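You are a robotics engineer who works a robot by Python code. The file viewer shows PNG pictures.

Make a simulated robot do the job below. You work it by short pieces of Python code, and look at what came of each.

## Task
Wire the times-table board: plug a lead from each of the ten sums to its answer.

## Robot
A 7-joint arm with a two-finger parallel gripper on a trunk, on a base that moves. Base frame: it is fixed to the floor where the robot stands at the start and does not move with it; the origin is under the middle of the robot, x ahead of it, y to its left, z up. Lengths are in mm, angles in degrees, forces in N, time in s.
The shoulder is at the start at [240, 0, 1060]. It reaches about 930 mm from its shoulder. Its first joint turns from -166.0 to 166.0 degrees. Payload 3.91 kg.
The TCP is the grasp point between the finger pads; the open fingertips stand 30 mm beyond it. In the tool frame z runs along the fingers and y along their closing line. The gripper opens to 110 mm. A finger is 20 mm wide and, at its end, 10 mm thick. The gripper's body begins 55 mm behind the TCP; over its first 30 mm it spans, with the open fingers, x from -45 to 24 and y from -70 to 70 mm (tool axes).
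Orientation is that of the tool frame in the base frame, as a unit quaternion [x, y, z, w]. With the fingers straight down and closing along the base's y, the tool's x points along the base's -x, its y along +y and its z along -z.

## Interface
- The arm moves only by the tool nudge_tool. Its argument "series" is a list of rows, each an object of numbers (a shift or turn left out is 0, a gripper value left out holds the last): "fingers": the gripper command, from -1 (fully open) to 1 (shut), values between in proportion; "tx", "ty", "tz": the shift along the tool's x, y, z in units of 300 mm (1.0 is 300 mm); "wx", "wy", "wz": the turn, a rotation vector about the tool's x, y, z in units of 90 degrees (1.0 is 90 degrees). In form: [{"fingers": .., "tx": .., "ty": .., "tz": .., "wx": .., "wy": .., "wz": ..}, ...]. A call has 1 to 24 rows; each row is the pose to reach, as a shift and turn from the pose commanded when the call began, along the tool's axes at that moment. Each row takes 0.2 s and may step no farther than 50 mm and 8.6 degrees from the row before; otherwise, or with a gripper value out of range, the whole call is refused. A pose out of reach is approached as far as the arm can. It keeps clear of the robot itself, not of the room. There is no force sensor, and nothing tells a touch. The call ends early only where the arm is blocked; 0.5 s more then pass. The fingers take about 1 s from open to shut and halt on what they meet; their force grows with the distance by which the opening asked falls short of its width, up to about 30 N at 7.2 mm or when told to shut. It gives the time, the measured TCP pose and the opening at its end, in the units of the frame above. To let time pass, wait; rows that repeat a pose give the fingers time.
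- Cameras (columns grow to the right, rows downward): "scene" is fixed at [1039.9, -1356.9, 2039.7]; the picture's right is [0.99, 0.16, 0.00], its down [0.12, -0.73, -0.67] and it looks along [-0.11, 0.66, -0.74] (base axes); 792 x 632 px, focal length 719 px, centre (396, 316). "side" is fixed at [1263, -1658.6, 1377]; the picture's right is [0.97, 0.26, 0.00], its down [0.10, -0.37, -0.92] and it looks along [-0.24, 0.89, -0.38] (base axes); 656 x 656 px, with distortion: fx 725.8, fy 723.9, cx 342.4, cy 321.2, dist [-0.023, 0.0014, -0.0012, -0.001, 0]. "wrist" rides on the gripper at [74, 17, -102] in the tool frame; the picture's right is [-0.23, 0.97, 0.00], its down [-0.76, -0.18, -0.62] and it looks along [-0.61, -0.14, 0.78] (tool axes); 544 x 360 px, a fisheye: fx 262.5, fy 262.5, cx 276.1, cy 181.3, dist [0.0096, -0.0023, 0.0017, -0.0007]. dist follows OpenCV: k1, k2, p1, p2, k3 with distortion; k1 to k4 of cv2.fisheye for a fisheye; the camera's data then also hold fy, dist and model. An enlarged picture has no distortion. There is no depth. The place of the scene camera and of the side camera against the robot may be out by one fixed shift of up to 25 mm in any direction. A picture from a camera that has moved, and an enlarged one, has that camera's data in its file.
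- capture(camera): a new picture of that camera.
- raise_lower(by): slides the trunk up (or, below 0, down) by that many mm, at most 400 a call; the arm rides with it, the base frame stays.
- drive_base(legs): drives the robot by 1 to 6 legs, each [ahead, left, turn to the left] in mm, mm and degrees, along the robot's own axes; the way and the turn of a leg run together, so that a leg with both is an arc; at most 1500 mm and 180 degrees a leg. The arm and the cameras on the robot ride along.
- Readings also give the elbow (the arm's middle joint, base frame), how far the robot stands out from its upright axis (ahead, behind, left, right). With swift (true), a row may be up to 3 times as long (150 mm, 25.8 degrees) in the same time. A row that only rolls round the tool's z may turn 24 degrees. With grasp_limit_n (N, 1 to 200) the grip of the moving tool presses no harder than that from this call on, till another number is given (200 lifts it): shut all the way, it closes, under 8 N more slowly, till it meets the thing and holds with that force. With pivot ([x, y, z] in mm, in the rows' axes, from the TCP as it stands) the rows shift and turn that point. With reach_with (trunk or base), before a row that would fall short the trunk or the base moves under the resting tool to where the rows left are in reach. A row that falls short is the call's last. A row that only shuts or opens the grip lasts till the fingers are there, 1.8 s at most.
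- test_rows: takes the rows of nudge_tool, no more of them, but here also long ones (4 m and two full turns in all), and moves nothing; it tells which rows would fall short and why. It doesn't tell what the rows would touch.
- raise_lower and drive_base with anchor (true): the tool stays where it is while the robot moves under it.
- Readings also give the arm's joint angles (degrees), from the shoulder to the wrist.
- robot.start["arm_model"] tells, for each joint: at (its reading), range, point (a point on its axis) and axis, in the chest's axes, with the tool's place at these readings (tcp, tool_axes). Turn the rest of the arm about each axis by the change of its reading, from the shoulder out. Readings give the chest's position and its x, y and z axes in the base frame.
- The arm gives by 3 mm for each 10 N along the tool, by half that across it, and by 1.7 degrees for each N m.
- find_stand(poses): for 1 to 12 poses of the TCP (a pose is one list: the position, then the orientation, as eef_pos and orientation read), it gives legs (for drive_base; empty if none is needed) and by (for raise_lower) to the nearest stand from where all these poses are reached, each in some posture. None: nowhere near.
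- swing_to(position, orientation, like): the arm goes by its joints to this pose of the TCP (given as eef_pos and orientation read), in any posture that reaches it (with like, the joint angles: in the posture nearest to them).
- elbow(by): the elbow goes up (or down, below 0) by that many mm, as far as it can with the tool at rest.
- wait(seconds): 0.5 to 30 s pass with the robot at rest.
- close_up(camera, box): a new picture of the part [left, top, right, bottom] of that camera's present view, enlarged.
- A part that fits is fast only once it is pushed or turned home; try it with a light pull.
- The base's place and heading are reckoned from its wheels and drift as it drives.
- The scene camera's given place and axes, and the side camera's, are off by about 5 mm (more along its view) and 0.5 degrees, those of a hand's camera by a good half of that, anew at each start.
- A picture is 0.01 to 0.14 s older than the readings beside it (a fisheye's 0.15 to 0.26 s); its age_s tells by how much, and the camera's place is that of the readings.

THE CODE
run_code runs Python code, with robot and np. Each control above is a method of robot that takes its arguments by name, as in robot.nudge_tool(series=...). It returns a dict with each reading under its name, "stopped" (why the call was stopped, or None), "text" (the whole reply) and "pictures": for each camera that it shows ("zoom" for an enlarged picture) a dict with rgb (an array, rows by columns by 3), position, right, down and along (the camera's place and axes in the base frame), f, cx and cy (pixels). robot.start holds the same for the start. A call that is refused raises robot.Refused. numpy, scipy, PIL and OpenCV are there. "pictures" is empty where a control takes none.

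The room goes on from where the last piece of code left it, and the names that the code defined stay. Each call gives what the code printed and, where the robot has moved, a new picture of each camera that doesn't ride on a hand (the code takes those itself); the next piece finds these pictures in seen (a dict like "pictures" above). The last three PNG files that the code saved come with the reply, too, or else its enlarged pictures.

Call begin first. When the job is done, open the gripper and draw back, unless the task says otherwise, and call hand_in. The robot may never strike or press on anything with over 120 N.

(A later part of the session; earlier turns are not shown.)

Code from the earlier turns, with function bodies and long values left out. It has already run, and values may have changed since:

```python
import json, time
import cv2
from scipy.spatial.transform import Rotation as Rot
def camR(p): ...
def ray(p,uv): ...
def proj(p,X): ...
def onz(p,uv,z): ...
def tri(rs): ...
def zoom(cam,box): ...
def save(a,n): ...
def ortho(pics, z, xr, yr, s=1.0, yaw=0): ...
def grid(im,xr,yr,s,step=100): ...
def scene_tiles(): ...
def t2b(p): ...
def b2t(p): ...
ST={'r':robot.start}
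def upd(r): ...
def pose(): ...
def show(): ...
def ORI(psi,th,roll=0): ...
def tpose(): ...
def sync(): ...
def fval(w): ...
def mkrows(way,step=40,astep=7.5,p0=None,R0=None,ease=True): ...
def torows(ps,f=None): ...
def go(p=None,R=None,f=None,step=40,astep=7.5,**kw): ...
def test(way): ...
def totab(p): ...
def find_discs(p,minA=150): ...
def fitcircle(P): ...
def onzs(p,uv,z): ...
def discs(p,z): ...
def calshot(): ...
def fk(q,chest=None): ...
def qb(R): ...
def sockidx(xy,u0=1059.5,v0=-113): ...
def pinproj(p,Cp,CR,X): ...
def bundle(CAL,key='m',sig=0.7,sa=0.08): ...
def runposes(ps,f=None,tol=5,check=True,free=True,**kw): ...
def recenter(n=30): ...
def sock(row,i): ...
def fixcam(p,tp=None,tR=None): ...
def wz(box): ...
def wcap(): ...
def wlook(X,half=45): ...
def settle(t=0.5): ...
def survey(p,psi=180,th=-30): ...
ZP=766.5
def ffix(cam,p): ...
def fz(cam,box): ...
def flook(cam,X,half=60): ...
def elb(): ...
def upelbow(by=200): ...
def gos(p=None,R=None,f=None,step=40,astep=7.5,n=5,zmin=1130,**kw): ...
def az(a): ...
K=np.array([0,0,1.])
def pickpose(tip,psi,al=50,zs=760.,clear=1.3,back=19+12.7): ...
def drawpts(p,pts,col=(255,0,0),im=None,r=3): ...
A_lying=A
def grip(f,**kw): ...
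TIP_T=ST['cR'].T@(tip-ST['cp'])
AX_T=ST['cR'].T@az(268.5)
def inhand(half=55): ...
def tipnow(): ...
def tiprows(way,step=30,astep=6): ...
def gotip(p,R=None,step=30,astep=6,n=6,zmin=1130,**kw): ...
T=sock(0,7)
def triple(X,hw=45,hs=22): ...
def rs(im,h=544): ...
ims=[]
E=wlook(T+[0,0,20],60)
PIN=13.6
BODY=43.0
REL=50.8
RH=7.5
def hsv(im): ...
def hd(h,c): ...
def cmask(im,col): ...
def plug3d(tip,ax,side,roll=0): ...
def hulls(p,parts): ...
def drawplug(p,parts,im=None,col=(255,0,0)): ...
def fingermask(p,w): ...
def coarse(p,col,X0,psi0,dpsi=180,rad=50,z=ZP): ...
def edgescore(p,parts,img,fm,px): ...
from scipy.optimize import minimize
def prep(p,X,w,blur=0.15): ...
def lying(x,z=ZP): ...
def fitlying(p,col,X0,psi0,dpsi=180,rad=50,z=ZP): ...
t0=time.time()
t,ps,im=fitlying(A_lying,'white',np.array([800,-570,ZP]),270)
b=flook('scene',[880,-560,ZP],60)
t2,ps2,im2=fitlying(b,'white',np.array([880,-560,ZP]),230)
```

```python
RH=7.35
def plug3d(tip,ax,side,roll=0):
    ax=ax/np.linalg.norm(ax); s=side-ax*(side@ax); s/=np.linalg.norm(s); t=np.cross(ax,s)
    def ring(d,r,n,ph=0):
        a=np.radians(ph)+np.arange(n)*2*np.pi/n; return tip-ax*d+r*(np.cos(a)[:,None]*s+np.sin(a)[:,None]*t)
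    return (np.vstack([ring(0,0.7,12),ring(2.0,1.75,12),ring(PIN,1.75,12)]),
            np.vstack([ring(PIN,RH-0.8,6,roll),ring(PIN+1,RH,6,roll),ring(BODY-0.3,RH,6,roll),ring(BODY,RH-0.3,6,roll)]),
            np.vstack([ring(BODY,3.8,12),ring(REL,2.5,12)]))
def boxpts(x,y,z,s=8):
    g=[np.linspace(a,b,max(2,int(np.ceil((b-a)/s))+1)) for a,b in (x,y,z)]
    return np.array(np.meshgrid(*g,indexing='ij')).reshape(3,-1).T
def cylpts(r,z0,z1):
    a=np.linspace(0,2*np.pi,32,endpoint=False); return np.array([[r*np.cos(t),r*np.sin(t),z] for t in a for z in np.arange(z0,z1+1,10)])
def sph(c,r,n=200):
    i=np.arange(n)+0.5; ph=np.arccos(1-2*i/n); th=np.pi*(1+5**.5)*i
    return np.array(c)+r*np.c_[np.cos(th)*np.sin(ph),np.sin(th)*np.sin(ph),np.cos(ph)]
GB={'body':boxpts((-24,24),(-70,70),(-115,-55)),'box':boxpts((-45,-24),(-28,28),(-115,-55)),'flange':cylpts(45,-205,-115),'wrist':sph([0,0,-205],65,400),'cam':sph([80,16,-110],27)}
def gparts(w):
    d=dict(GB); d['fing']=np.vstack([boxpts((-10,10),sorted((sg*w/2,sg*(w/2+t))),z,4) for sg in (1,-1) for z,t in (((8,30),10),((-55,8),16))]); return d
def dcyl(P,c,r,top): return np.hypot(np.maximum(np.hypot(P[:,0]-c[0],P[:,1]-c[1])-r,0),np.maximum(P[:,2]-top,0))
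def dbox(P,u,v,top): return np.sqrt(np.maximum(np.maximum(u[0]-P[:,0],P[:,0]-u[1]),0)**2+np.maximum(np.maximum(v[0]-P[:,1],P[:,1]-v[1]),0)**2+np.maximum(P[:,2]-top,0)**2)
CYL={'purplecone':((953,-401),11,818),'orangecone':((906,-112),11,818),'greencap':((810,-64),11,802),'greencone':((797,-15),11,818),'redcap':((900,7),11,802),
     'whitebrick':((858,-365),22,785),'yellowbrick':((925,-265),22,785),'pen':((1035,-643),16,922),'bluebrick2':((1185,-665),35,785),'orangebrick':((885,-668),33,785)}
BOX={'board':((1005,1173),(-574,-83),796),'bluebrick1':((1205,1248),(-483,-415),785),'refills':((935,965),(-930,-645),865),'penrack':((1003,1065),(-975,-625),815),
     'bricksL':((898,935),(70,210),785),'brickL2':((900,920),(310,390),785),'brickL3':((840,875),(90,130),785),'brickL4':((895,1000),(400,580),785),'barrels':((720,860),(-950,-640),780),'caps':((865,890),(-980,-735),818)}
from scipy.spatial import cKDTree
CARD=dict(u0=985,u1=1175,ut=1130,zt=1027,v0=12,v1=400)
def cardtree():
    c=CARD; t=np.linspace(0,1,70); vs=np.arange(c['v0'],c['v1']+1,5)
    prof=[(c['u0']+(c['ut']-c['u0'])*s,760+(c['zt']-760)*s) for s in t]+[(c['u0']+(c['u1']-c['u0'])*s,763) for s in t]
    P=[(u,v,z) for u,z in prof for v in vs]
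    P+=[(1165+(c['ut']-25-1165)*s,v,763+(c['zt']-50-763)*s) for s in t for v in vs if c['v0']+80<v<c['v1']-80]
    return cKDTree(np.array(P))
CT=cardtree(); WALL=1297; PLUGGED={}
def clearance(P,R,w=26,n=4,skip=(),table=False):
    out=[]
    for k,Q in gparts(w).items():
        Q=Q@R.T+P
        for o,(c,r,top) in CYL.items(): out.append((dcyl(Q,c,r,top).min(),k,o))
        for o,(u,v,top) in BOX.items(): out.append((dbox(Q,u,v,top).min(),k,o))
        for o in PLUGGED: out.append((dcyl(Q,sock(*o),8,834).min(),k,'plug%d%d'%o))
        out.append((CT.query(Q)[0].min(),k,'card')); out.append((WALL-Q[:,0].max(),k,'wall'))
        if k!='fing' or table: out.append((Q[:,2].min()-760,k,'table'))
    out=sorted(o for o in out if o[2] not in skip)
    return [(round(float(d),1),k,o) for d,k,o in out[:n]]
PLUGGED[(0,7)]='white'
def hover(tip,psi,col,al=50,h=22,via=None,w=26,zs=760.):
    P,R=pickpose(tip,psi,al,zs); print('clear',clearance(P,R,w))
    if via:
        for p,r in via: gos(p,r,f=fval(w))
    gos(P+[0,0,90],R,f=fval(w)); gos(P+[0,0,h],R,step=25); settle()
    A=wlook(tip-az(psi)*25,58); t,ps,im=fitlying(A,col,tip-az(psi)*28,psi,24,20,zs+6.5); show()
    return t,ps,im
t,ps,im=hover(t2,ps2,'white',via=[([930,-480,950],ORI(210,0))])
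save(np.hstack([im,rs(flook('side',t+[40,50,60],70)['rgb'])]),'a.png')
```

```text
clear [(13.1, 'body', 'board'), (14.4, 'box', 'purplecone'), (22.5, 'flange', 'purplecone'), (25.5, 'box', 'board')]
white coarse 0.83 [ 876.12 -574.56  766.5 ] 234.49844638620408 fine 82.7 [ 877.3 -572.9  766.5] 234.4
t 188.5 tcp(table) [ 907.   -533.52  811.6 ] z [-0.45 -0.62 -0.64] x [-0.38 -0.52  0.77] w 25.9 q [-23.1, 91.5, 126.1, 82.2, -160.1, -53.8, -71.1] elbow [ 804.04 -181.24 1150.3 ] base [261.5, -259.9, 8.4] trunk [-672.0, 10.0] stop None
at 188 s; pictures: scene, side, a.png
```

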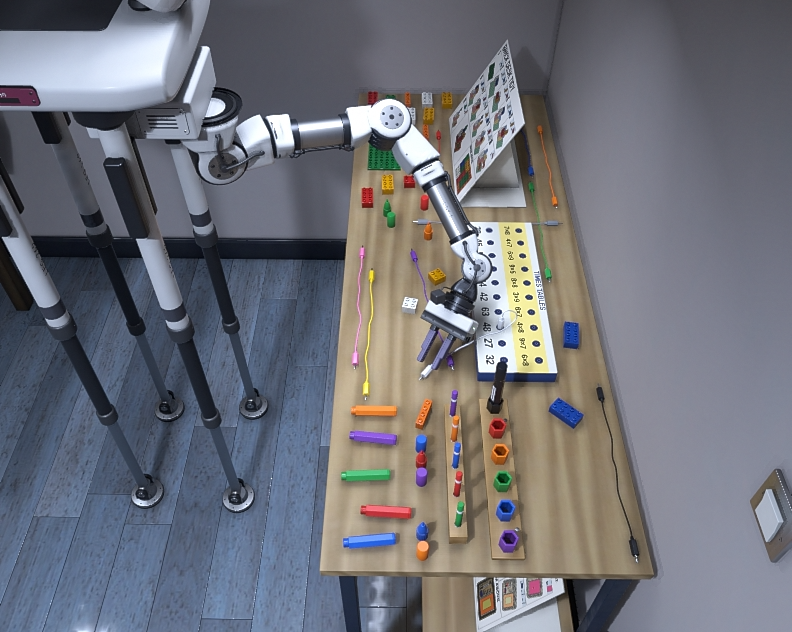

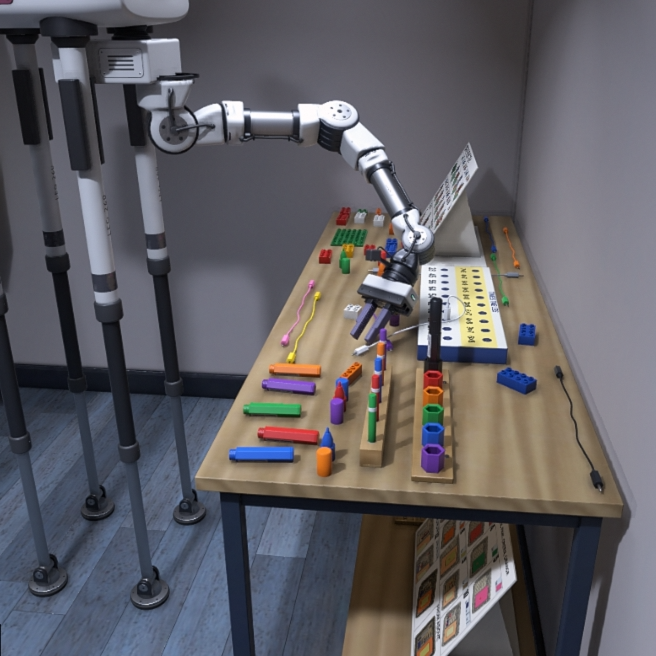

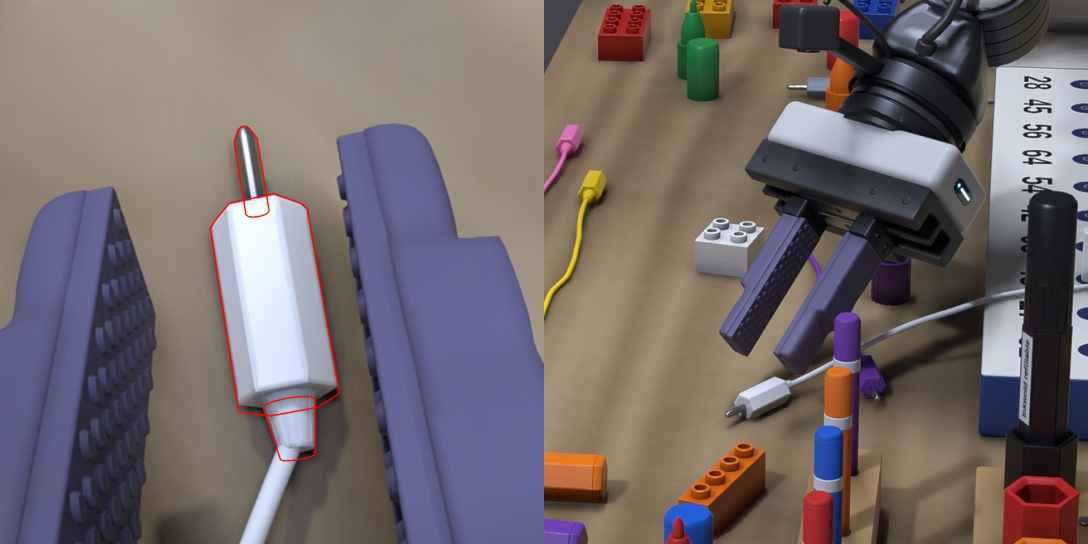

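```python
def fitplug(views,tip,ax,side,w,sd=(1.5,1.0,1.5,3,1.5,20),roll=0,weights=None):
    """refine a held plug; parameters: along, sideways, third axis (at the grip), pitch, yaw, roll"""
    th=np.cross(ax,side); g=tip-ax*30
    def mk(x):
        a=Rot.from_rotvec(np.radians(side*x[3]+th*x[4])).apply(ax); return g+ax*x[0]+side*x[1]+th*x[2]+a*30,a
    def parts(x): t,a=mk(x); return plug3d(t,a,side,roll+x[5])
    x=np.zeros(6); sd=np.array(sd,float); weights=weights or [1]*len(views)
    for blur in (0.45,0.15):
        pr=[prep(p,tip,w,blur) for p in views]
        f=lambda x:-sum(k*edgescore(p,parts(x),*q) for p,q,k in zip(views,pr,weights))+0.7*((x/sd)**2).sum()
        s=minimize(f,x,method='Nelder-Mead',options=dict(initial_simplex=x+np.vstack([np.zeros(6),np.diag([1,1,1,3,2,12.])*blur*2]),xatol=0.05,fatol=0.05,maxfev=500)); x=s.x
    t,a=mk(x); print('  fit',x,'score %.1f'%-s.fun)
    return t,a,roll+x[5],[drawplug(p,parts(x)) for p in views]
def pick(tip,psi,col,al=50,zs=760.,lift=35,back=31.7+0.6):
    global TIP_T,AX_T,ROLL
    P,R=pickpose(tip,psi,al,zs,back=back)
    go(P+[0,0,5],R,step=8); go(P,R,step=5,free=False); settle(); e=tpose()[0]-ST['cp']
    A=wlook(tip-az(psi)*25,58); t,ps,im=fitlying(A,col,tip-az(psi)*28,psi,15,10,zs+6.5)
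    print('down e',e,'plug moved',t-tip,round(ps-psi,1))
    if np.linalg.norm(t-tip)>3.5: save(im,'a.png'); raise RuntimeError('plug moved')
    print('w',grip(1.0)); settle()
    TIP_T=R.T@(t-P); TIP_T[1]=0; AX_T=R.T@az(psi)
    go(P+[0,0,lift],R,step=12); settle()
    B=inhand(58); t,a,ROLL,ims=fitplug([B],tipnow(),R@AX_T,R[:,1],ST['r']['width'],sd=(2,1,0.7,2,1.5,20))
    TIP_T=R.T@(t-ST['cp']); AX_T=R.T@a; print('held',TIP_T,AX_T,'w',ST['r']['width'])
    return im,ims[0]
def downR(psi):
    th=np.degrees(np.arctan2(AX_T[0],AX_T[2])); R=ORI(psi,th); a=R@AX_T
    rv=np.cross(a,-K); return Rot.from_rotvec(rv).as_matrix()@R
def withtool(p):
    p=dict(p); p['tp']=ST['cp'].copy(); p['tR']=ST['cR'].copy(); return p
def aim(T,cams=('scene','side')):
    """look at the held pin above socket T; gives the tip in board terms"""
    settle(); W=wlook(T+[0,0,16],50); sh=np.zeros(3)
    ds=[d for d in discs(W,796) if np.linalg.norm(d['xy']-T[:2])<6]
    if ds:
        o,d=ray(W,ds[0]['uv']); v=T-o; sh=v-d*(v@d); W['position']=W['position']+sh; W['tp']=W['tp']+sh
    views=[W]+[withtool(flook(c,T+[0,0,22],66 if c=='scene' else 55)) for c in cams]
    t,a,rl,ims=fitplug(views,tipnow()+sh,ST['cR']@AX_T,ST['cR'][:,1],ST['r']['width'],roll=ROLL,sd=(1,0.7,1.2,2,1,10))
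    print('disc',bool(ds),sh,'tip-T',t-T,'pred',tipnow()-T,'axis',a)
    out=[drawpts(W,[T],(0,255,0),ims[0])]
    for p,im in zip(views[1:],ims[1:]):
        c=proj(p,T+[0,0,22])[0].astype(int); c=np.clip(c,136,[im.shape[1]-136,im.shape[0]-136]); im=drawpts(p,[T],(0,255,0),im,2)
        out.append(cv2.resize(im[c[1]-136:c[1]+136,c[0]-100:c[0]+100],None,fx=2,fy=2,interpolation=cv2.INTER_CUBIC))
    return t-tipnow(),np.hstack(out)
i1,i2=pick(t,ps,'white'); save(np.hstack([i1,i2]),'a.png')
T=sock(1,9)
gotip([930,-530,880],ORI(225,-10),step=20)
gotip([1040,-520,930],downR(190),step=20)
gotip(T+[0,0,70],downR(180),step=20); gotip(T+[0,0,6],step=15); print(clearance(ST['cp']-[0,0,20],ST['cR'],24,skip=('board',)))
CORR,im=aim(T); save(im,'b.png'); show()
```

```text
white coarse 0.85 [ 875.62 -574.64  766.5 ] 234.44621479882312 fine 79.6 [ 877.1  -572.29  766.5 ] 234.3
down e [ 0.85 -0.    0.76] plug moved [-0.2   0.61  0.  ] -0.1
w 13.1
  fit [ 0.33  0.16  0.29  0.06 -0.37 -7.67] score 40.3
held [14.52 -0.03 51.53] [ 0.64 -0.01  0.77] w 13.1
[(16.1, 'body', 'pen'), (29.2, 'body', 'plug07'), (41.2, 'flange', 'pen'), (44.4, 'body', 'penrack')]
  fit [ 0.39 -0.22  0.33  0.02  0.23  3.31] score 103.0
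disc True [ 0.04 -0.55  0.16] tip-T [ 0.36 -0.66  5.77] pred [0. 0. 6.] axis [-0.  0. -1.]
t 202.4 tcp(table) [1115.33 -541.4   852.  ] z [ 0.64  0.01 -0.77] x [-0.77  0.01 -0.64] w 13.1 q [-12.1, 91.5, 114.3, 80.4, -51.4, -57.6, -88.3] elbow [ 822.69 -253.99 1151.  ] base [261.5, -259.9, 8.4] trunk [-670.0, 13.0] stop None
at 202 s; pictures: scene, side, a.png, b.png
```

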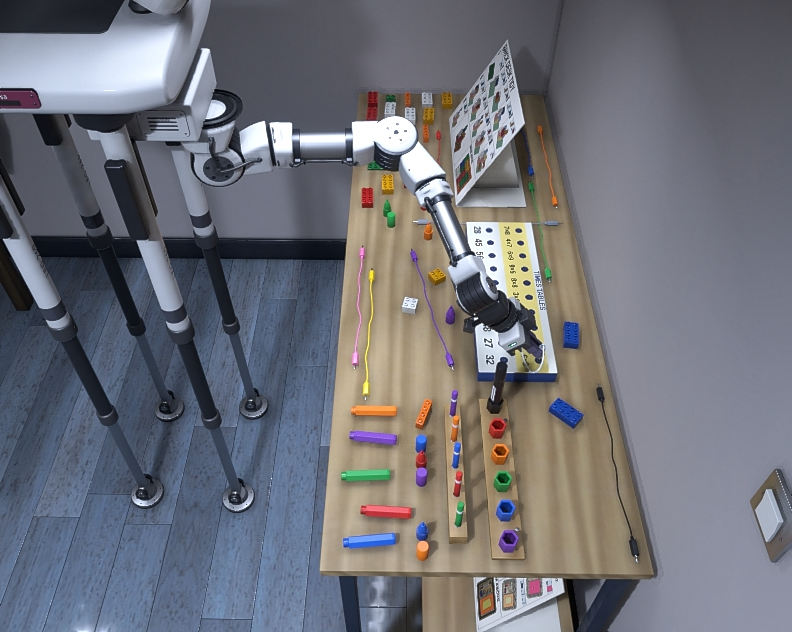

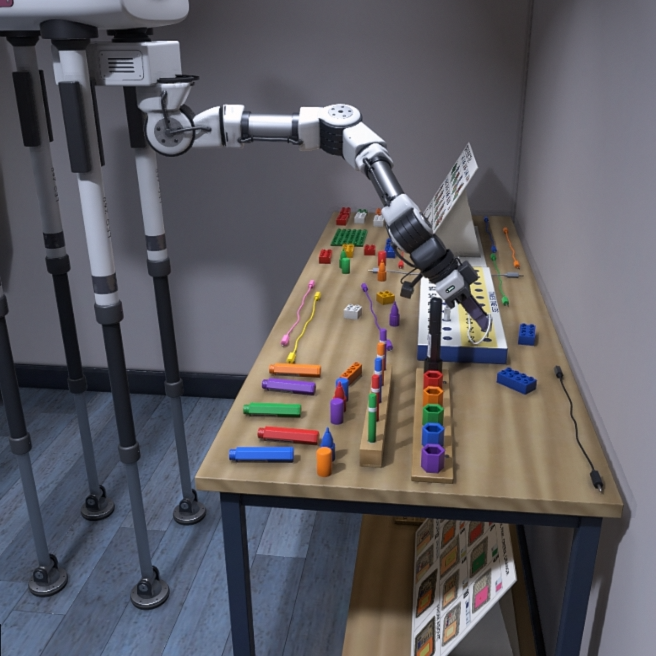

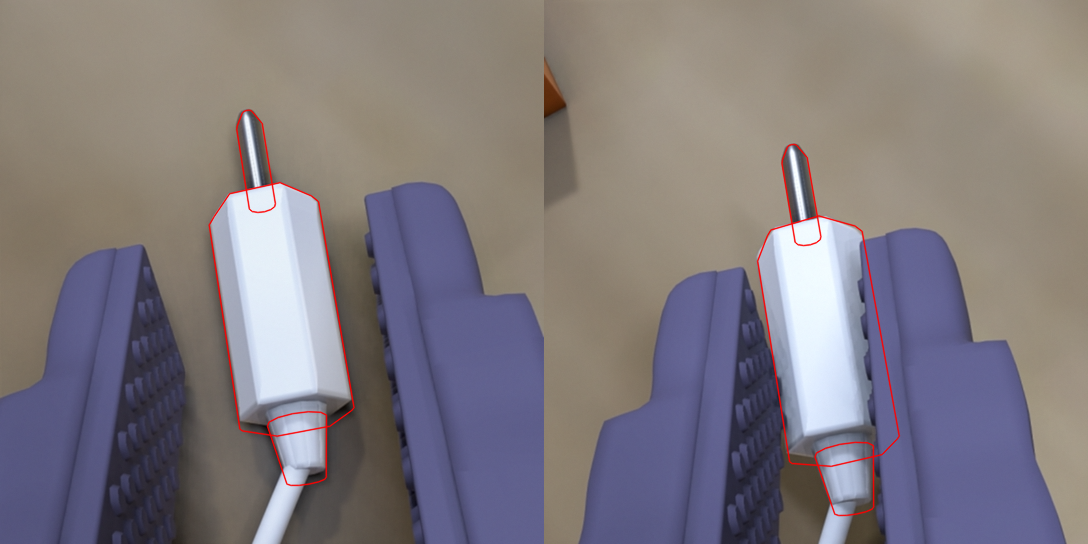

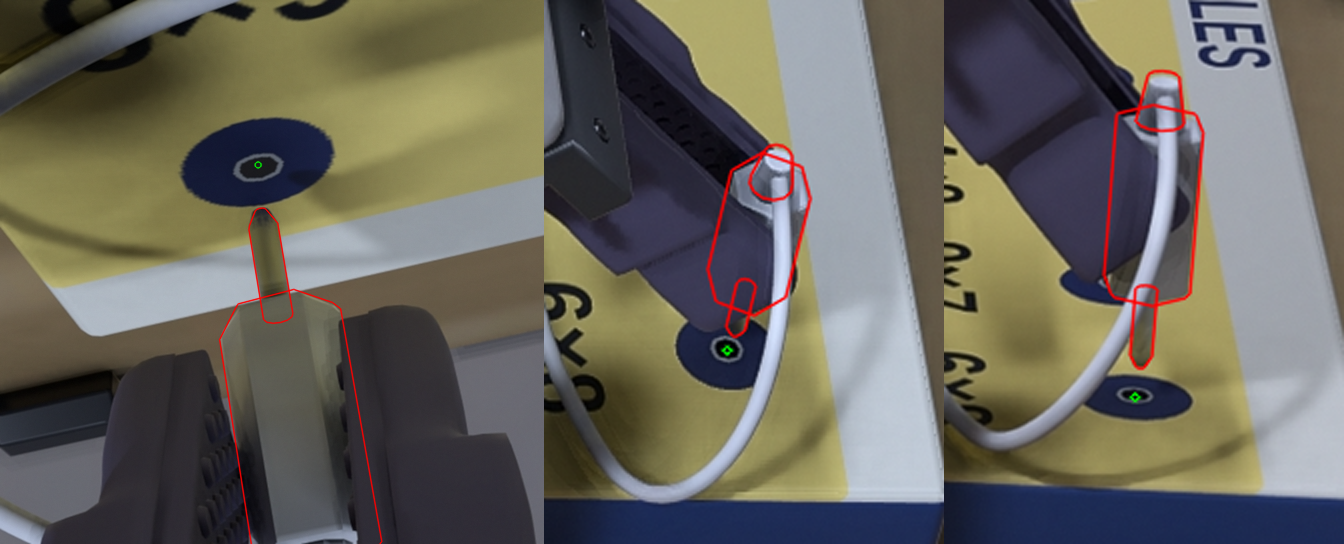

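```python
def insert(key,CORR,col,release=True,w=23):
    T=sock(*key); B=T-CORR
    gotip(B+[0,0,2.5],step=4,zmin=0,free=False); log=[]
    for dz,lim in ((-4,3.0),(-10,4.2),(-17,7),(-19.5,9)):
        gotip(B+[0,0,dz],step=2.5,free=False,zmin=0,tol=10); settle(); e=tpose()[0]-ST['cp']; log.append((dz,round(e[2],1)))
        if e[2]>lim:
            save(drawpts(wlook(T+[0,0,10],50),[T]),'a.png'); gotip(B+[0,0,4],step=3,free=False,zmin=0); raise RuntimeError('stuck %s %s'%(log,e))
    z0=tpose()[0][2]
    gotip(B+[0,0,-12.3],step=3,free=False,zmin=0,tol=10); settle(); e=tpose()[0]-ST['cp']; log.append(('pull',round(e[2],1),'rose',round(tpose()[0][2]-z0,1)))
    gotip(B+[0,0,-17],step=3,free=False,zmin=0,tol=10); gotip(B+[0,0,-14],step=3,free=False,zmin=0,tol=10)
    print('insert',key,log,'w',ST['r']['width']); PLUGGED[key]=col
    if release:
        grip(fval(w)); go(ST['cp']-ST['cR'][:,2]*40,step=12,free=False); settle()
        return wlook(T+[0,0,20],60)['rgb']
im=insert((1,9),CORR,'white')
go(ST['cp']-ST['cR'][:,2]*30+[0,0,50],step=20)
gos([900,-400,960],ORI(200,0))
def boardview(): return np.hstack([rs(fz('scene',[440,205,600,400])['rgb'],632)[:,130:662],fz('side',[400,240,540,380])['rgb'][:632]])
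save(np.hstack([rs(im,632),boardview()]),'a.png')
```

```text
insert (1, 9) [(-4, np.float64(0.7)), (-10, np.float64(2.3)), (-17, np.float64(4.0)), (-19.5, np.float64(6.2)), ('pull', np.float64(-0.7), 'rose', np.float64(0.3))] w 13.1
at 218 s; pictures: scene, side, a.png
```

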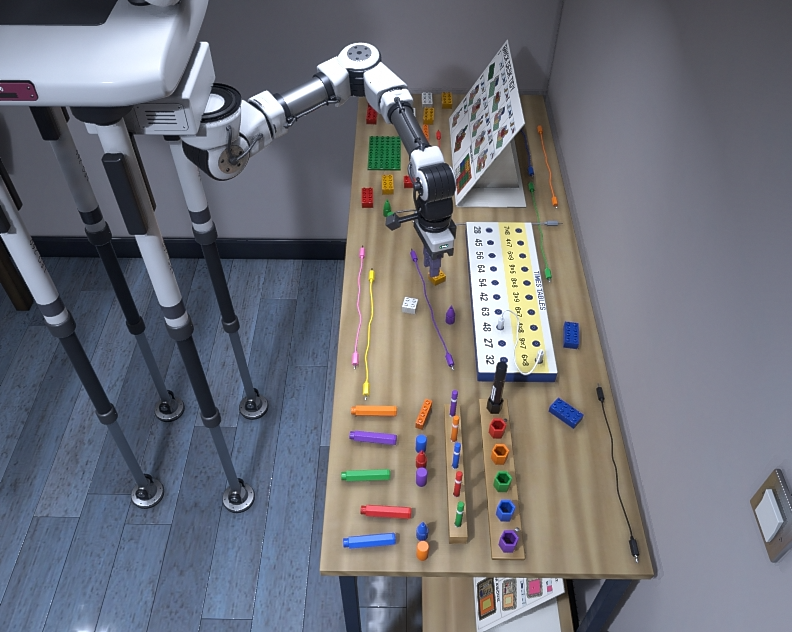

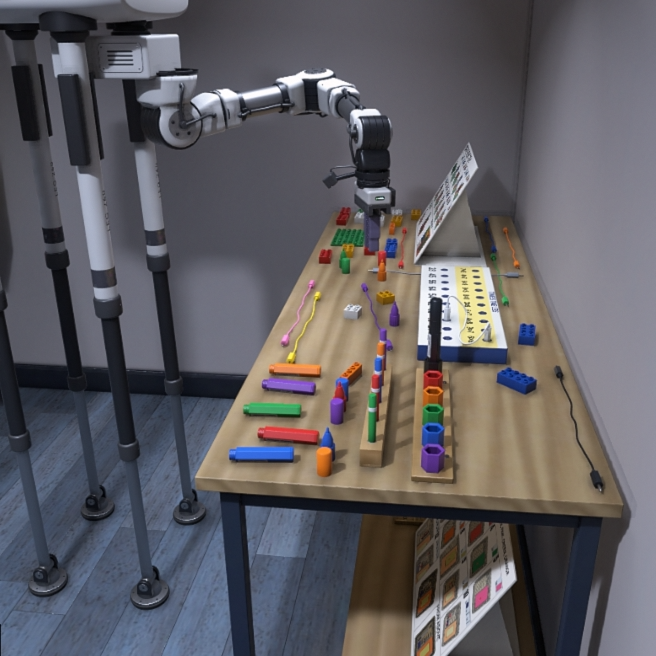

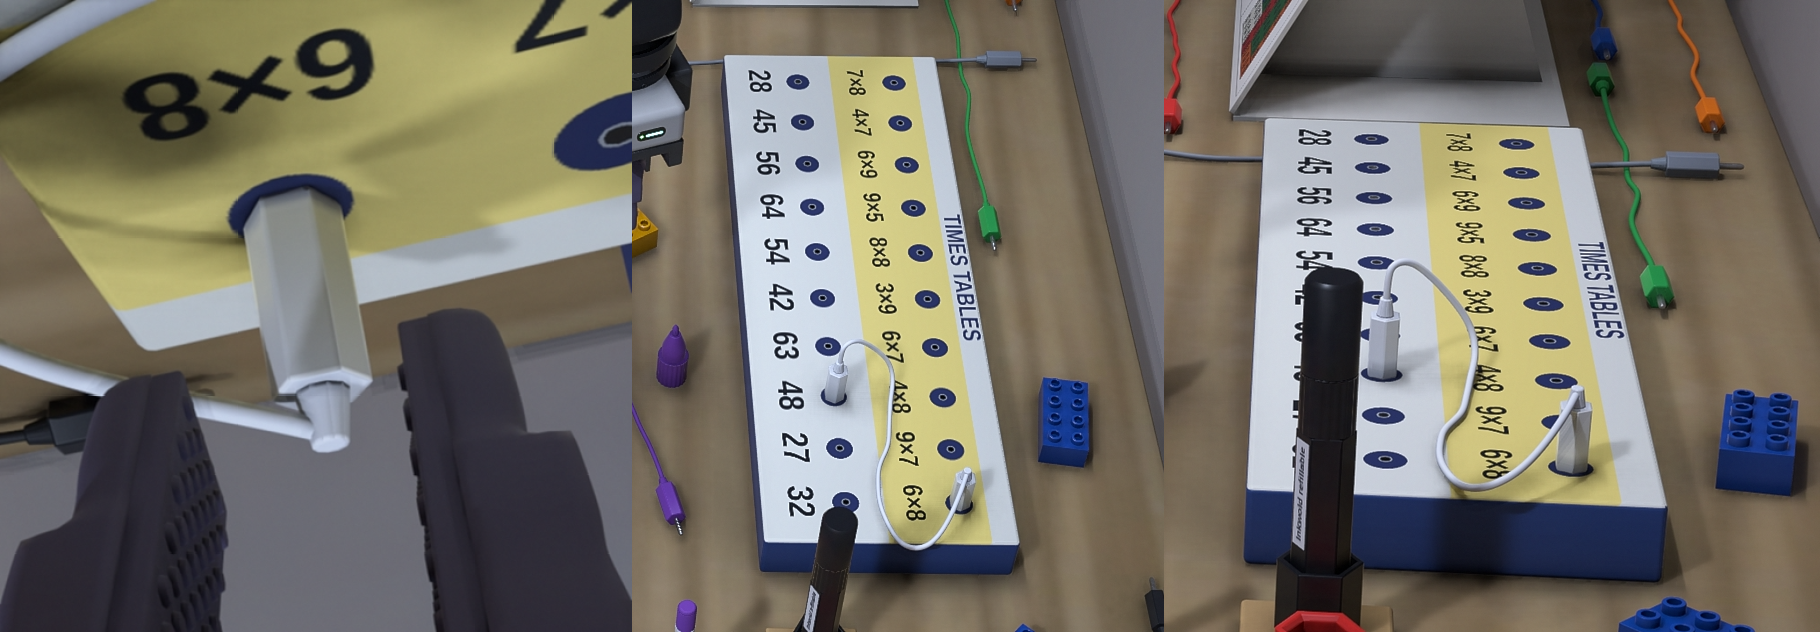

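```python
LP={}
for name,col,X,psi in [('purpR','purple',[945,-517,ZP],284),('purpL','purple',[872,-182,ZP],105),('yelR','yellow',[763,-600,ZP],270),('pinkR','pink',[737,-520,ZP],270)]:
    X=np.array(X,float); b=flook('scene',X,66); t,ps,im=fitlying(b,col,X,psi,24,20); LP[name]=(t,ps)
    for al in (50,45,40,35):
        P,R=pickpose(t,ps,al); print('  ',al,clearance(P,R,26,3))
a=flook('side',[953,-401,790],55); b=flook('scene',[953,-401,790],66); save(np.hstack([a['rgb'][:632],b['rgb']]),'a.png')
```

```text
purple coarse 0.87 [ 950.9  -546.78  766.5 ] 281.0 fine 79.5 [ 952.09 -545.99  766.5 ] 282.9
   50 [(0.0, 'box', 'purplecone'), (6.7, 'body', 'purplecone'), (12.4, 'body', 'board')]
   45 [(0.0, 'box', 'purplecone'), (15.7, 'body', 'purplecone'), (17.2, 'body', 'board')]
   40 [(4.7, 'box', 'purplecone'), (22.3, 'body', 'board'), (25.0, 'body', 'purplecone')]
   35 [(14.0, 'box', 'purplecone'), (27.4, 'body', 'board'), (30.9, 'fing', 'board')]
purple coarse 0.81 [ 862.62 -154.32  766.5 ] 102.0 fine 75.6 [ 862.14 -154.96  766.5 ] 102.8
   50 [(4.1, 'box', 'yellowbrick'), (20.2, 'body', 'yellowbrick'), (25.9, 'fing', 'yellowbrick')]
   45 [(11.7, 'box', 'yellowbrick'), (26.5, 'body', 'yellowbrick'), (31.5, 'fing', 'yellowbrick')]
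   40 [(18.9, 'box', 'yellowbrick'), (32.5, 'body', 'yellowbrick'), (37.0, 'fing', 'yellowbrick')]
   35 [(25.9, 'box', 'yellowbrick'), (38.6, 'body', 'yellowbrick'), (42.2, 'fing', 'yellowbrick')]
yellow coarse 0.77 [ 763.  -629.3  766.5] 270.0 fine 82.3 [ 763.05 -628.61  766.5 ] 270.1
   50 [(29.1, 'box', 'table'), (30.2, 'fing', 'barrels'), (45.2, 'body', 'table')]
   45 [(28.9, 'fing', 'barrels'), (36.7, 'box', 'table'), (51.5, 'body', 'table')]
   40 [(27.7, 'fing', 'barrels'), (43.9, 'box', 'table'), (57.4, 'body', 'table')]
   35 [(26.7, 'fing', 'barrels'), (50.9, 'box', 'table'), (62.9, 'body', 'table')]
pink coarse 0.89 [ 735.5 -546.8  766.5] 270.0 fine 76.7 [ 735.47 -546.06  766.5 ] 269.8
   50 [(29.1, 'box', 'table'), (45.2, 'body', 'table'), (65.3, 'body', 'whitebrick')]
   45 [(36.7, 'box', 'table'), (51.5, 'body', 'table'), (73.7, 'body', 'whitebrick')]
   40 [(43.9, 'box', 'table'), (57.4, 'body', 'table'), (81.8, 'body', 'whitebrick')]
   35 [(50.9, 'box', 'table'), (62.9, 'body', 'table'), (89.4, 'body', 'whitebrick')]
at 218 s; pictures: a.png
```

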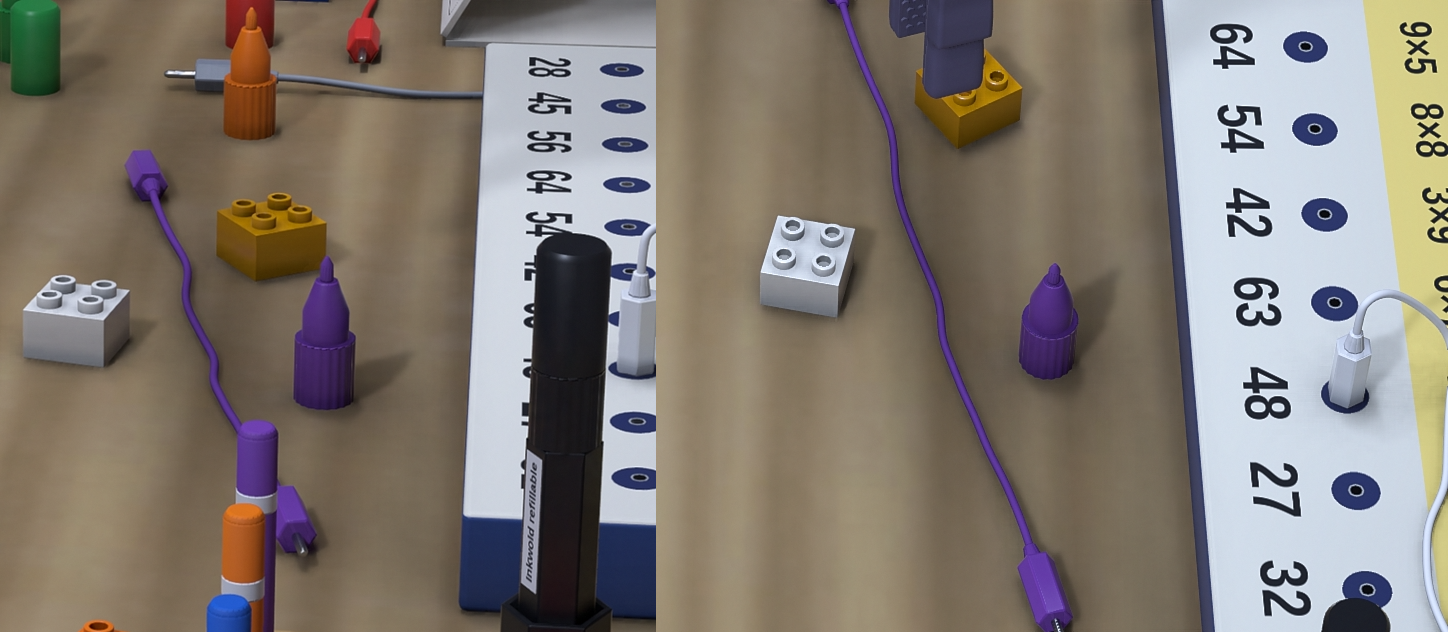

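```python
pc=tri([ray(a,(326,258)),ray(b,(1054-656,265))]); print('purple cone top',pc)
print('white brick stud',tri([ray(a,(90,301)),ray(b,(823-656,262))]))
print('orange cone', onz(a,(251,8),pc[0][2]))
CYL['purplecone']=(tuple(pc[0][:2]),11,pc[0][2]+1)
t,ps=LP['purpL']; P,R=pickpose(t,ps,45)
print(test([([890,-250,930],ORI(140,-15)),(P+[0,0,90],R),(P,R)]))
t,ps,im=hover(t,ps,'purple',al=45,via=[([890,-250,930],ORI(140,-15))])
save(np.hstack([im,rs(flook('side',t+[20,-80,60],70)['rgb'])]),'a.png')
```

```text
purple cone top (array([ 951.37, -396.85,  814.34]), [0.2523233986445411, 0.2523233986444458])
white brick stud (array([ 863.54, -366.71,  782.4 ]), [0.2612968053415287, 0.26129680534148003])
orange cone [ 905.69 -104.89  814.34]
every row is in reach
clear [(11.7, 'box', 'yellowbrick'), (26.5, 'body', 'yellowbrick'), (31.5, 'fing', 'yellowbrick'), (36.7, 'box', 'table')]
purple coarse 0.82 [ 862.57 -156.16  766.5 ] 102.8181644676852 fine 86.3 [ 863.14 -156.98  766.5 ] 102.7
t 225.0 tcp(table) [ 872.71 -199.39  812.5 ] z [-0.16  0.69 -0.71] x [-0.16  0.69  0.71] w 25.9 q [-40.0, 93.4, 125.3, 105.6, -75.5, -99.6, 8.7] elbow [ 753.12  -84.95 1164.7 ] base [261.5, -259.9, 8.4] trunk [-678.0, 4.0] stop None
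at 225 s; pictures: scene, side, a.png
```

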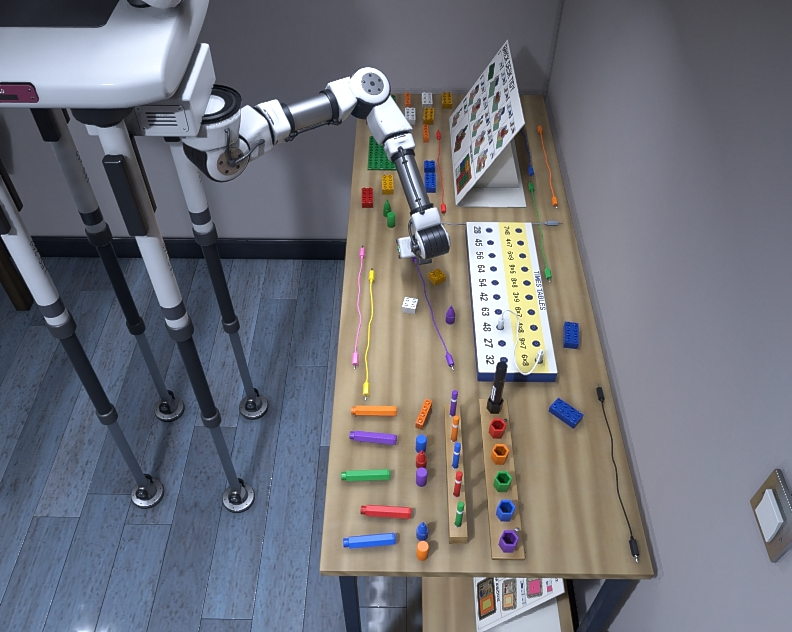

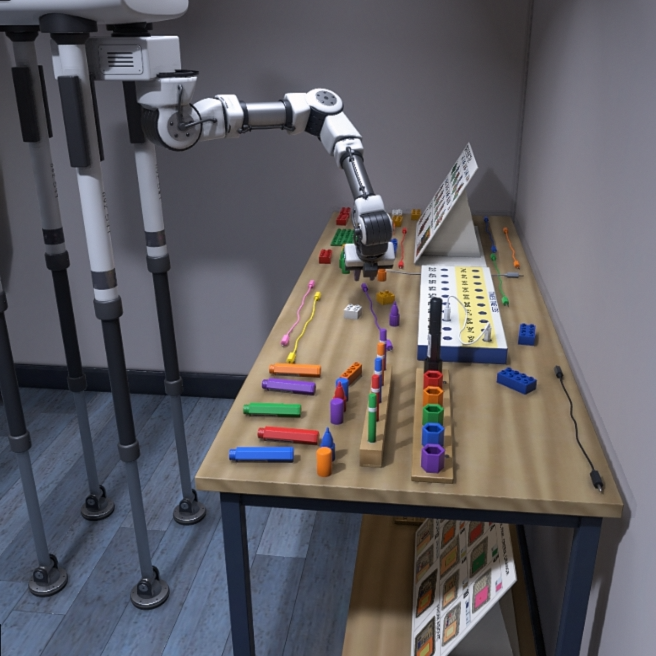

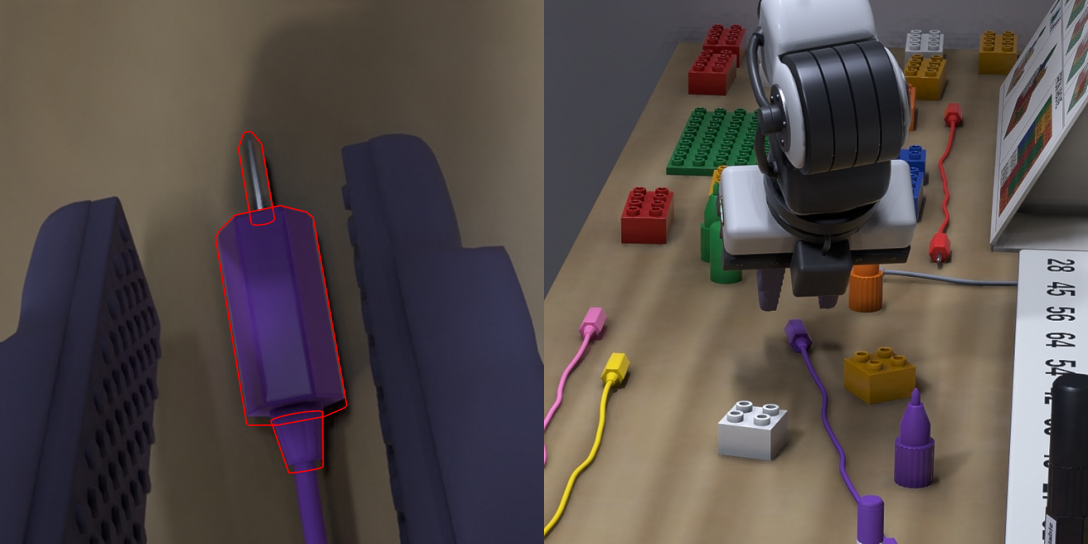

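```python
GB['box']=boxpts((-45,-24),(-23,23),(-115,-55)); CYL['orangecone']=((906,-107),12,816)
def hangtip(col,X0,rad=(70,70,70)):
    vs=[flook('side',X0+[0,0,30],70),flook('scene',X0+[0,0,30],80)]
    ms=[cv2.GaussianBlur(cmask(p['rgb'],col).astype(np.float32),(0,0),1.5) for p in vs]
    def score(G):
        tot=[]
        for p,m in zip(vs,ms):
            s=0; r=p['right']
            for dz,dr,w in [(17,0,1),(24,-4,1),(24,4,1),(32,-4,1),(32,4,1),(39,-4,1),(39,4,1),(47,0,1),(4,0,-1),(4,5,-1),(4,-5,-1),(28,13,-1),(28,-13,-1),(60,6,-.5),(60,-6,-.5)]:
                uv=proj(p,G+K*dz+r*dr); i=np.clip(np.round(uv[:,1]).astype(int),0,m.shape[0]-1); j=np.clip(np.round(uv[:,0]).astype(int),0,m.shape[1]-1)
                s=s+w*m[i,j]
            tot.append(s/8)
        return np.minimum(*tot)+0.3*(tot[0]+tot[1])
    G=X0+boxpts(*[(-r,r) for r in rad],s=2.5); G=G[G[:,2]>757]; s=score(G); X=G[s>s.max()-0.03].mean(0)
    print('hang',X,'score %.2f'%s.max(),'offset',X-tipnow())
    return X,np.hstack([rs(drawpts(p,[X,X+[0,0,50]],r=5),500) for p in vs])
i1,i2=pick(t,ps,'purple',al=45)
gotip([868,-240,890],ORI(110,-20),step=18)
gotip([875,-370,1000],ORI(125,5),step=18)
gotip([880,-470,1080],ORI(140,10),step=15); gotip([870,-500,1130],step=12); settle(2); show()
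X,im=hangtip('purple',tipnow()-az(140)*35+[0,0,-300]); save(np.hstack([rs(i2,500),im]),'a.png')
```

```text
purple coarse 0.84 [ 861.57 -155.19  766.5 ] 102.73746371568562 fine 79.2 [ 862.08 -156.33  766.5 ] 102.7
down e [ 0.34  0.82 -0.78] plug moved [-1.06  0.65  0.  ] -0.0
w 13.2
  fit [ -0.02   0.15   0.15   0.99  -1.27 -13.83] score 40.1
held [17.37 -0.51 49.5 ] [ 0.72 -0.02  0.69] w 13.2
t 242.2 tcp(table) [ 877.67 -505.88 1181.2 ] z [ 0.13 -0.11 -0.98] x [-0.75  0.63 -0.17] w 13.2 q [-32.4, 109.2, 70.1, 107.2, -108.1, -94.5, -39.8] elbow [ 760.06 -146.05 1293.3 ] base [261.5, -259.9, 8.4] trunk [-678.0, 4.0] stop None
hang [ 919.31 -533.75  847.5 ] score 1.47 offset [  49.31  -33.75 -282.5 ]
at 242 s; pictures: scene, side, a.png
```

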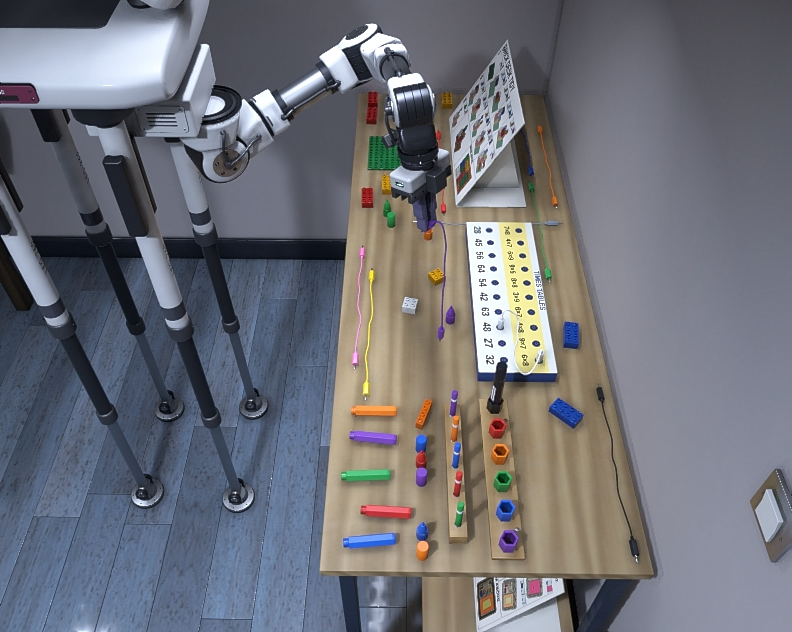

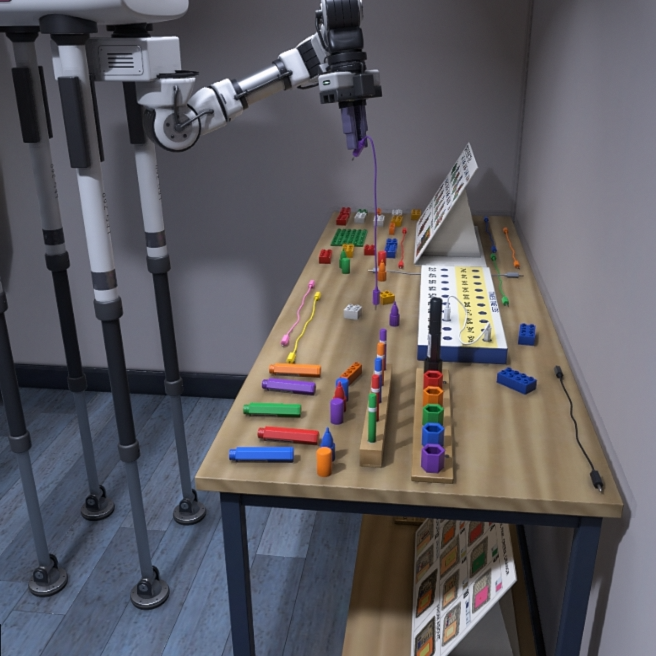

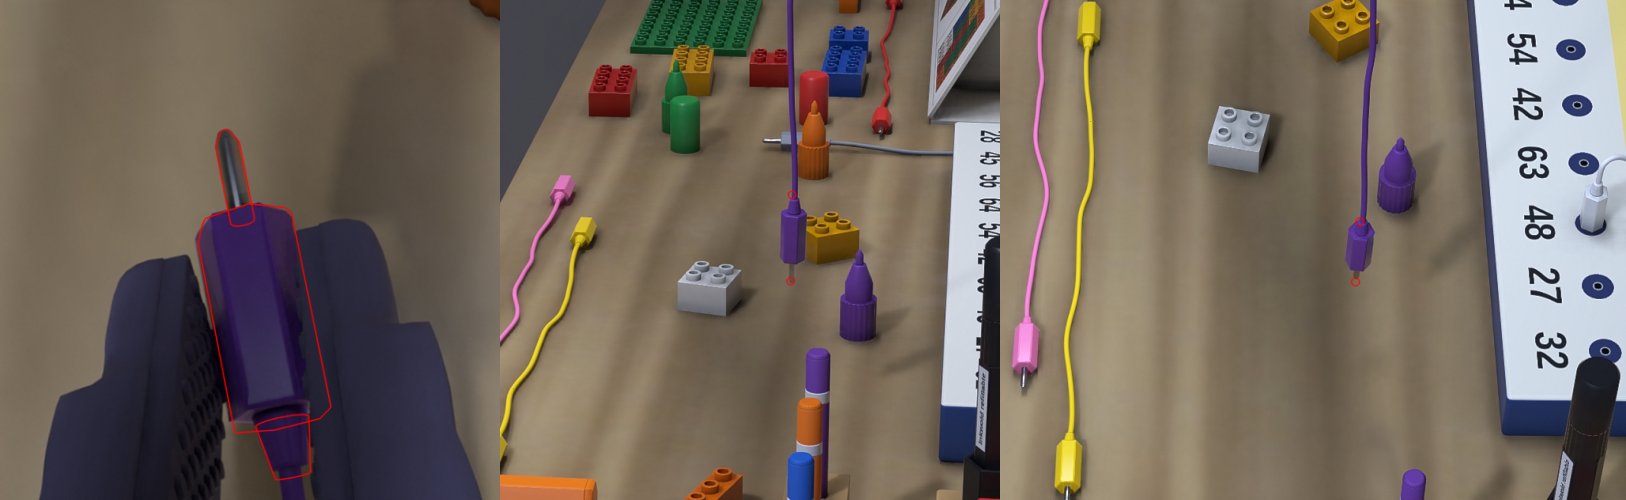

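```python
def laydown(X,spot,a):
    """X: hanging tip; a: azimuth toward which the plug's back shall fall"""
    OFF=X-tipnow(); B=np.array([spot[0],spot[1],760.])-OFF; d=az(a)
    gotip([B[0],B[1],max(tipnow()[2],B[2]+30)],step=15); settle(1.5)
    gotip(B+[0,0,10],step=15); settle(1.5)
    gotip(B+d*8+[0,0,-3],step=6); gotip(B+d*60+[0,0,-25],step=12); gotip(B+d*105+[0,0,-70],step=12); print('laid; tip at',tipnow())
def tosocket(key,psi,via=(),h=60):
    T=sock(*key)
    for p,R in via: gotip(p,R,step=20)
    R=downR(psi); print('clear',clearance(T-[0,0,14]-R@TIP_T,R,24,skip=('board',)))
    gotip(T+[0,0,h],R,step=20); gotip(T+[0,0,6],step=15)
    C,im=aim(T); show(); return C,im
laydown(X,(855,-592),90)
CORR,im=tosocket((0,9),160,via=[([950,-500,930],ORI(150,30))]); save(im,'b.png')
```

```text
laid; tip at [ 805.69 -453.25  972.5 ]
clear [(44.3, 'body', 'plug07'), (50.9, 'body', 'pen'), (51.7, 'cam', 'purplecone'), (53.0, 'fing', 'plug07')]
  fit [ 0.62  0.18  0.86 -0.51 -0.11  7.13] score 112.3
disc True [-0.02 -0.43  0.33] tip-T [ 1.08 -0.7   5.71] pred [0. 0. 6.] axis [ 0.01 -0.   -1.  ]
t 262.4 tcp(table) [1039.27 -532.77  849.4 ] z [ 0.68 -0.23 -0.7 ] x [-0.65  0.25 -0.72] w 13.2 q [-18.8, 98.7, 125.5, 101.6, -31.5, -45.7, -100.2] elbow [ 809.41 -206.91 1206.3 ] base [261.5, -259.9, 8.4] trunk [-685.0, -3.0] stop None
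at 262 s; pictures: scene, side, b.png
```

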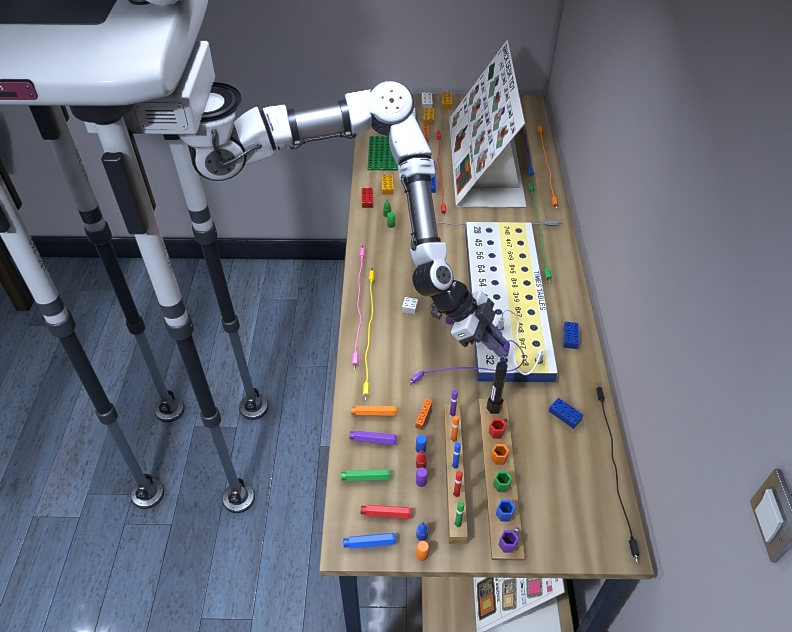

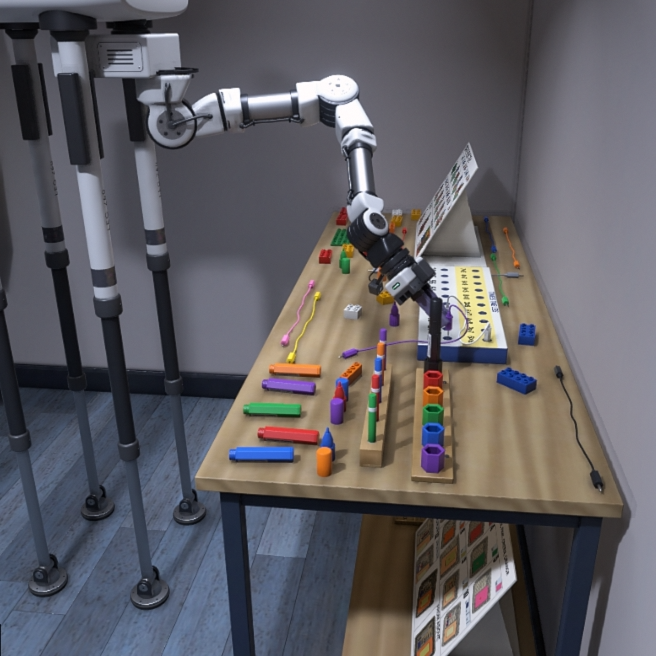

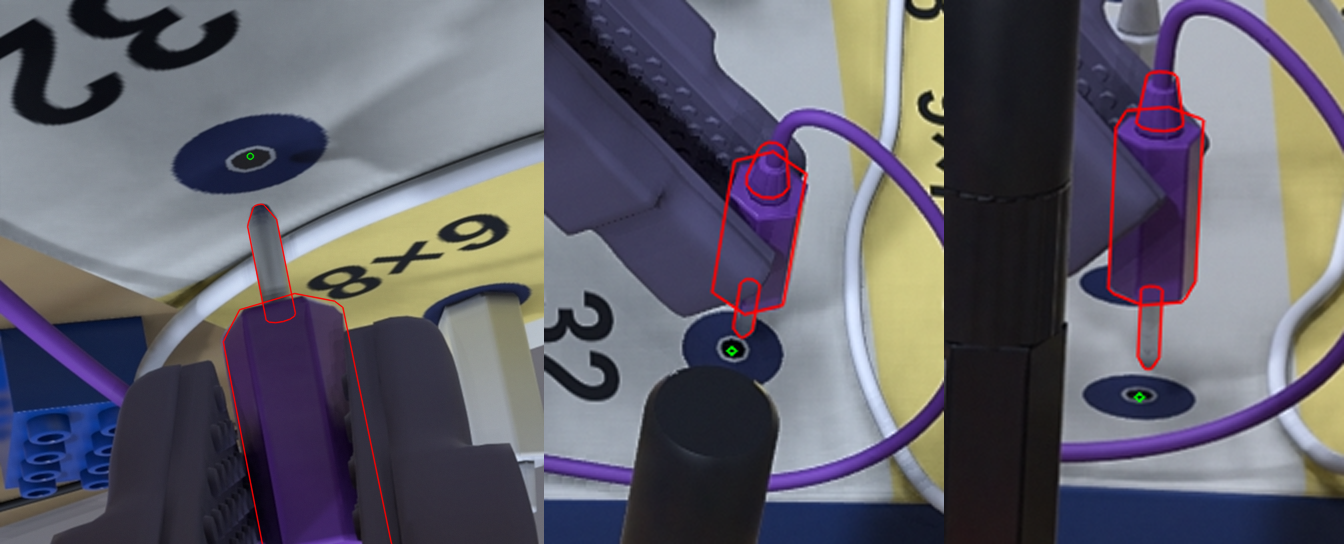

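```python
im=insert((0,9),CORR,'purple')
go(ST['cp']-ST['cR'][:,2]*30+[0,0,50],step=20)
gos([900,-450,950],ORI(190,0))
def findloose(col,X,psi,dpsi=90,rad=60,als=(50,45,40),z=ZP):
    X=np.array([X[0],X[1],z]); b=flook('scene',X,75); t,ps,im=fitlying(b,col,X,psi,dpsi,rad,z)
    for al in als:
        P,R=pickpose(t,ps,al,z-6.5); print('  ',al,clearance(P,R,26,3))
    return t,ps,im
t,ps,im2=findloose('purple',(870,-570),230)
save(np.hstack([im,rs(im2)]),'a.png')
```

```text
insert (0, 9) [(-4, np.float64(-0.5)), (-10, np.float64(0.6)), (-17, np.float64(3.5)), (-19.5, np.float64(5.9)), ('pull', np.float64(-1.0), 'rose', np.float64(0.3))] w 13.2
purple coarse 0.83 [ 852.7 -588.2  766.5] 227.0 fine 89.4 [ 853.64 -587.51  766.5 ] 227.7
   50 [(27.9, 'body', 'board'), (29.1, 'box', 'table'), (37.9, 'box', 'board')]
   45 [(34.5, 'body', 'board'), (36.7, 'box', 'table'), (45.0, 'fing', 'orangebrick')]
   40 [(40.4, 'body', 'board'), (43.9, 'box', 'table'), (44.2, 'fing', 'orangebrick')]
at 277 s; pictures: scene, side, a.png
```

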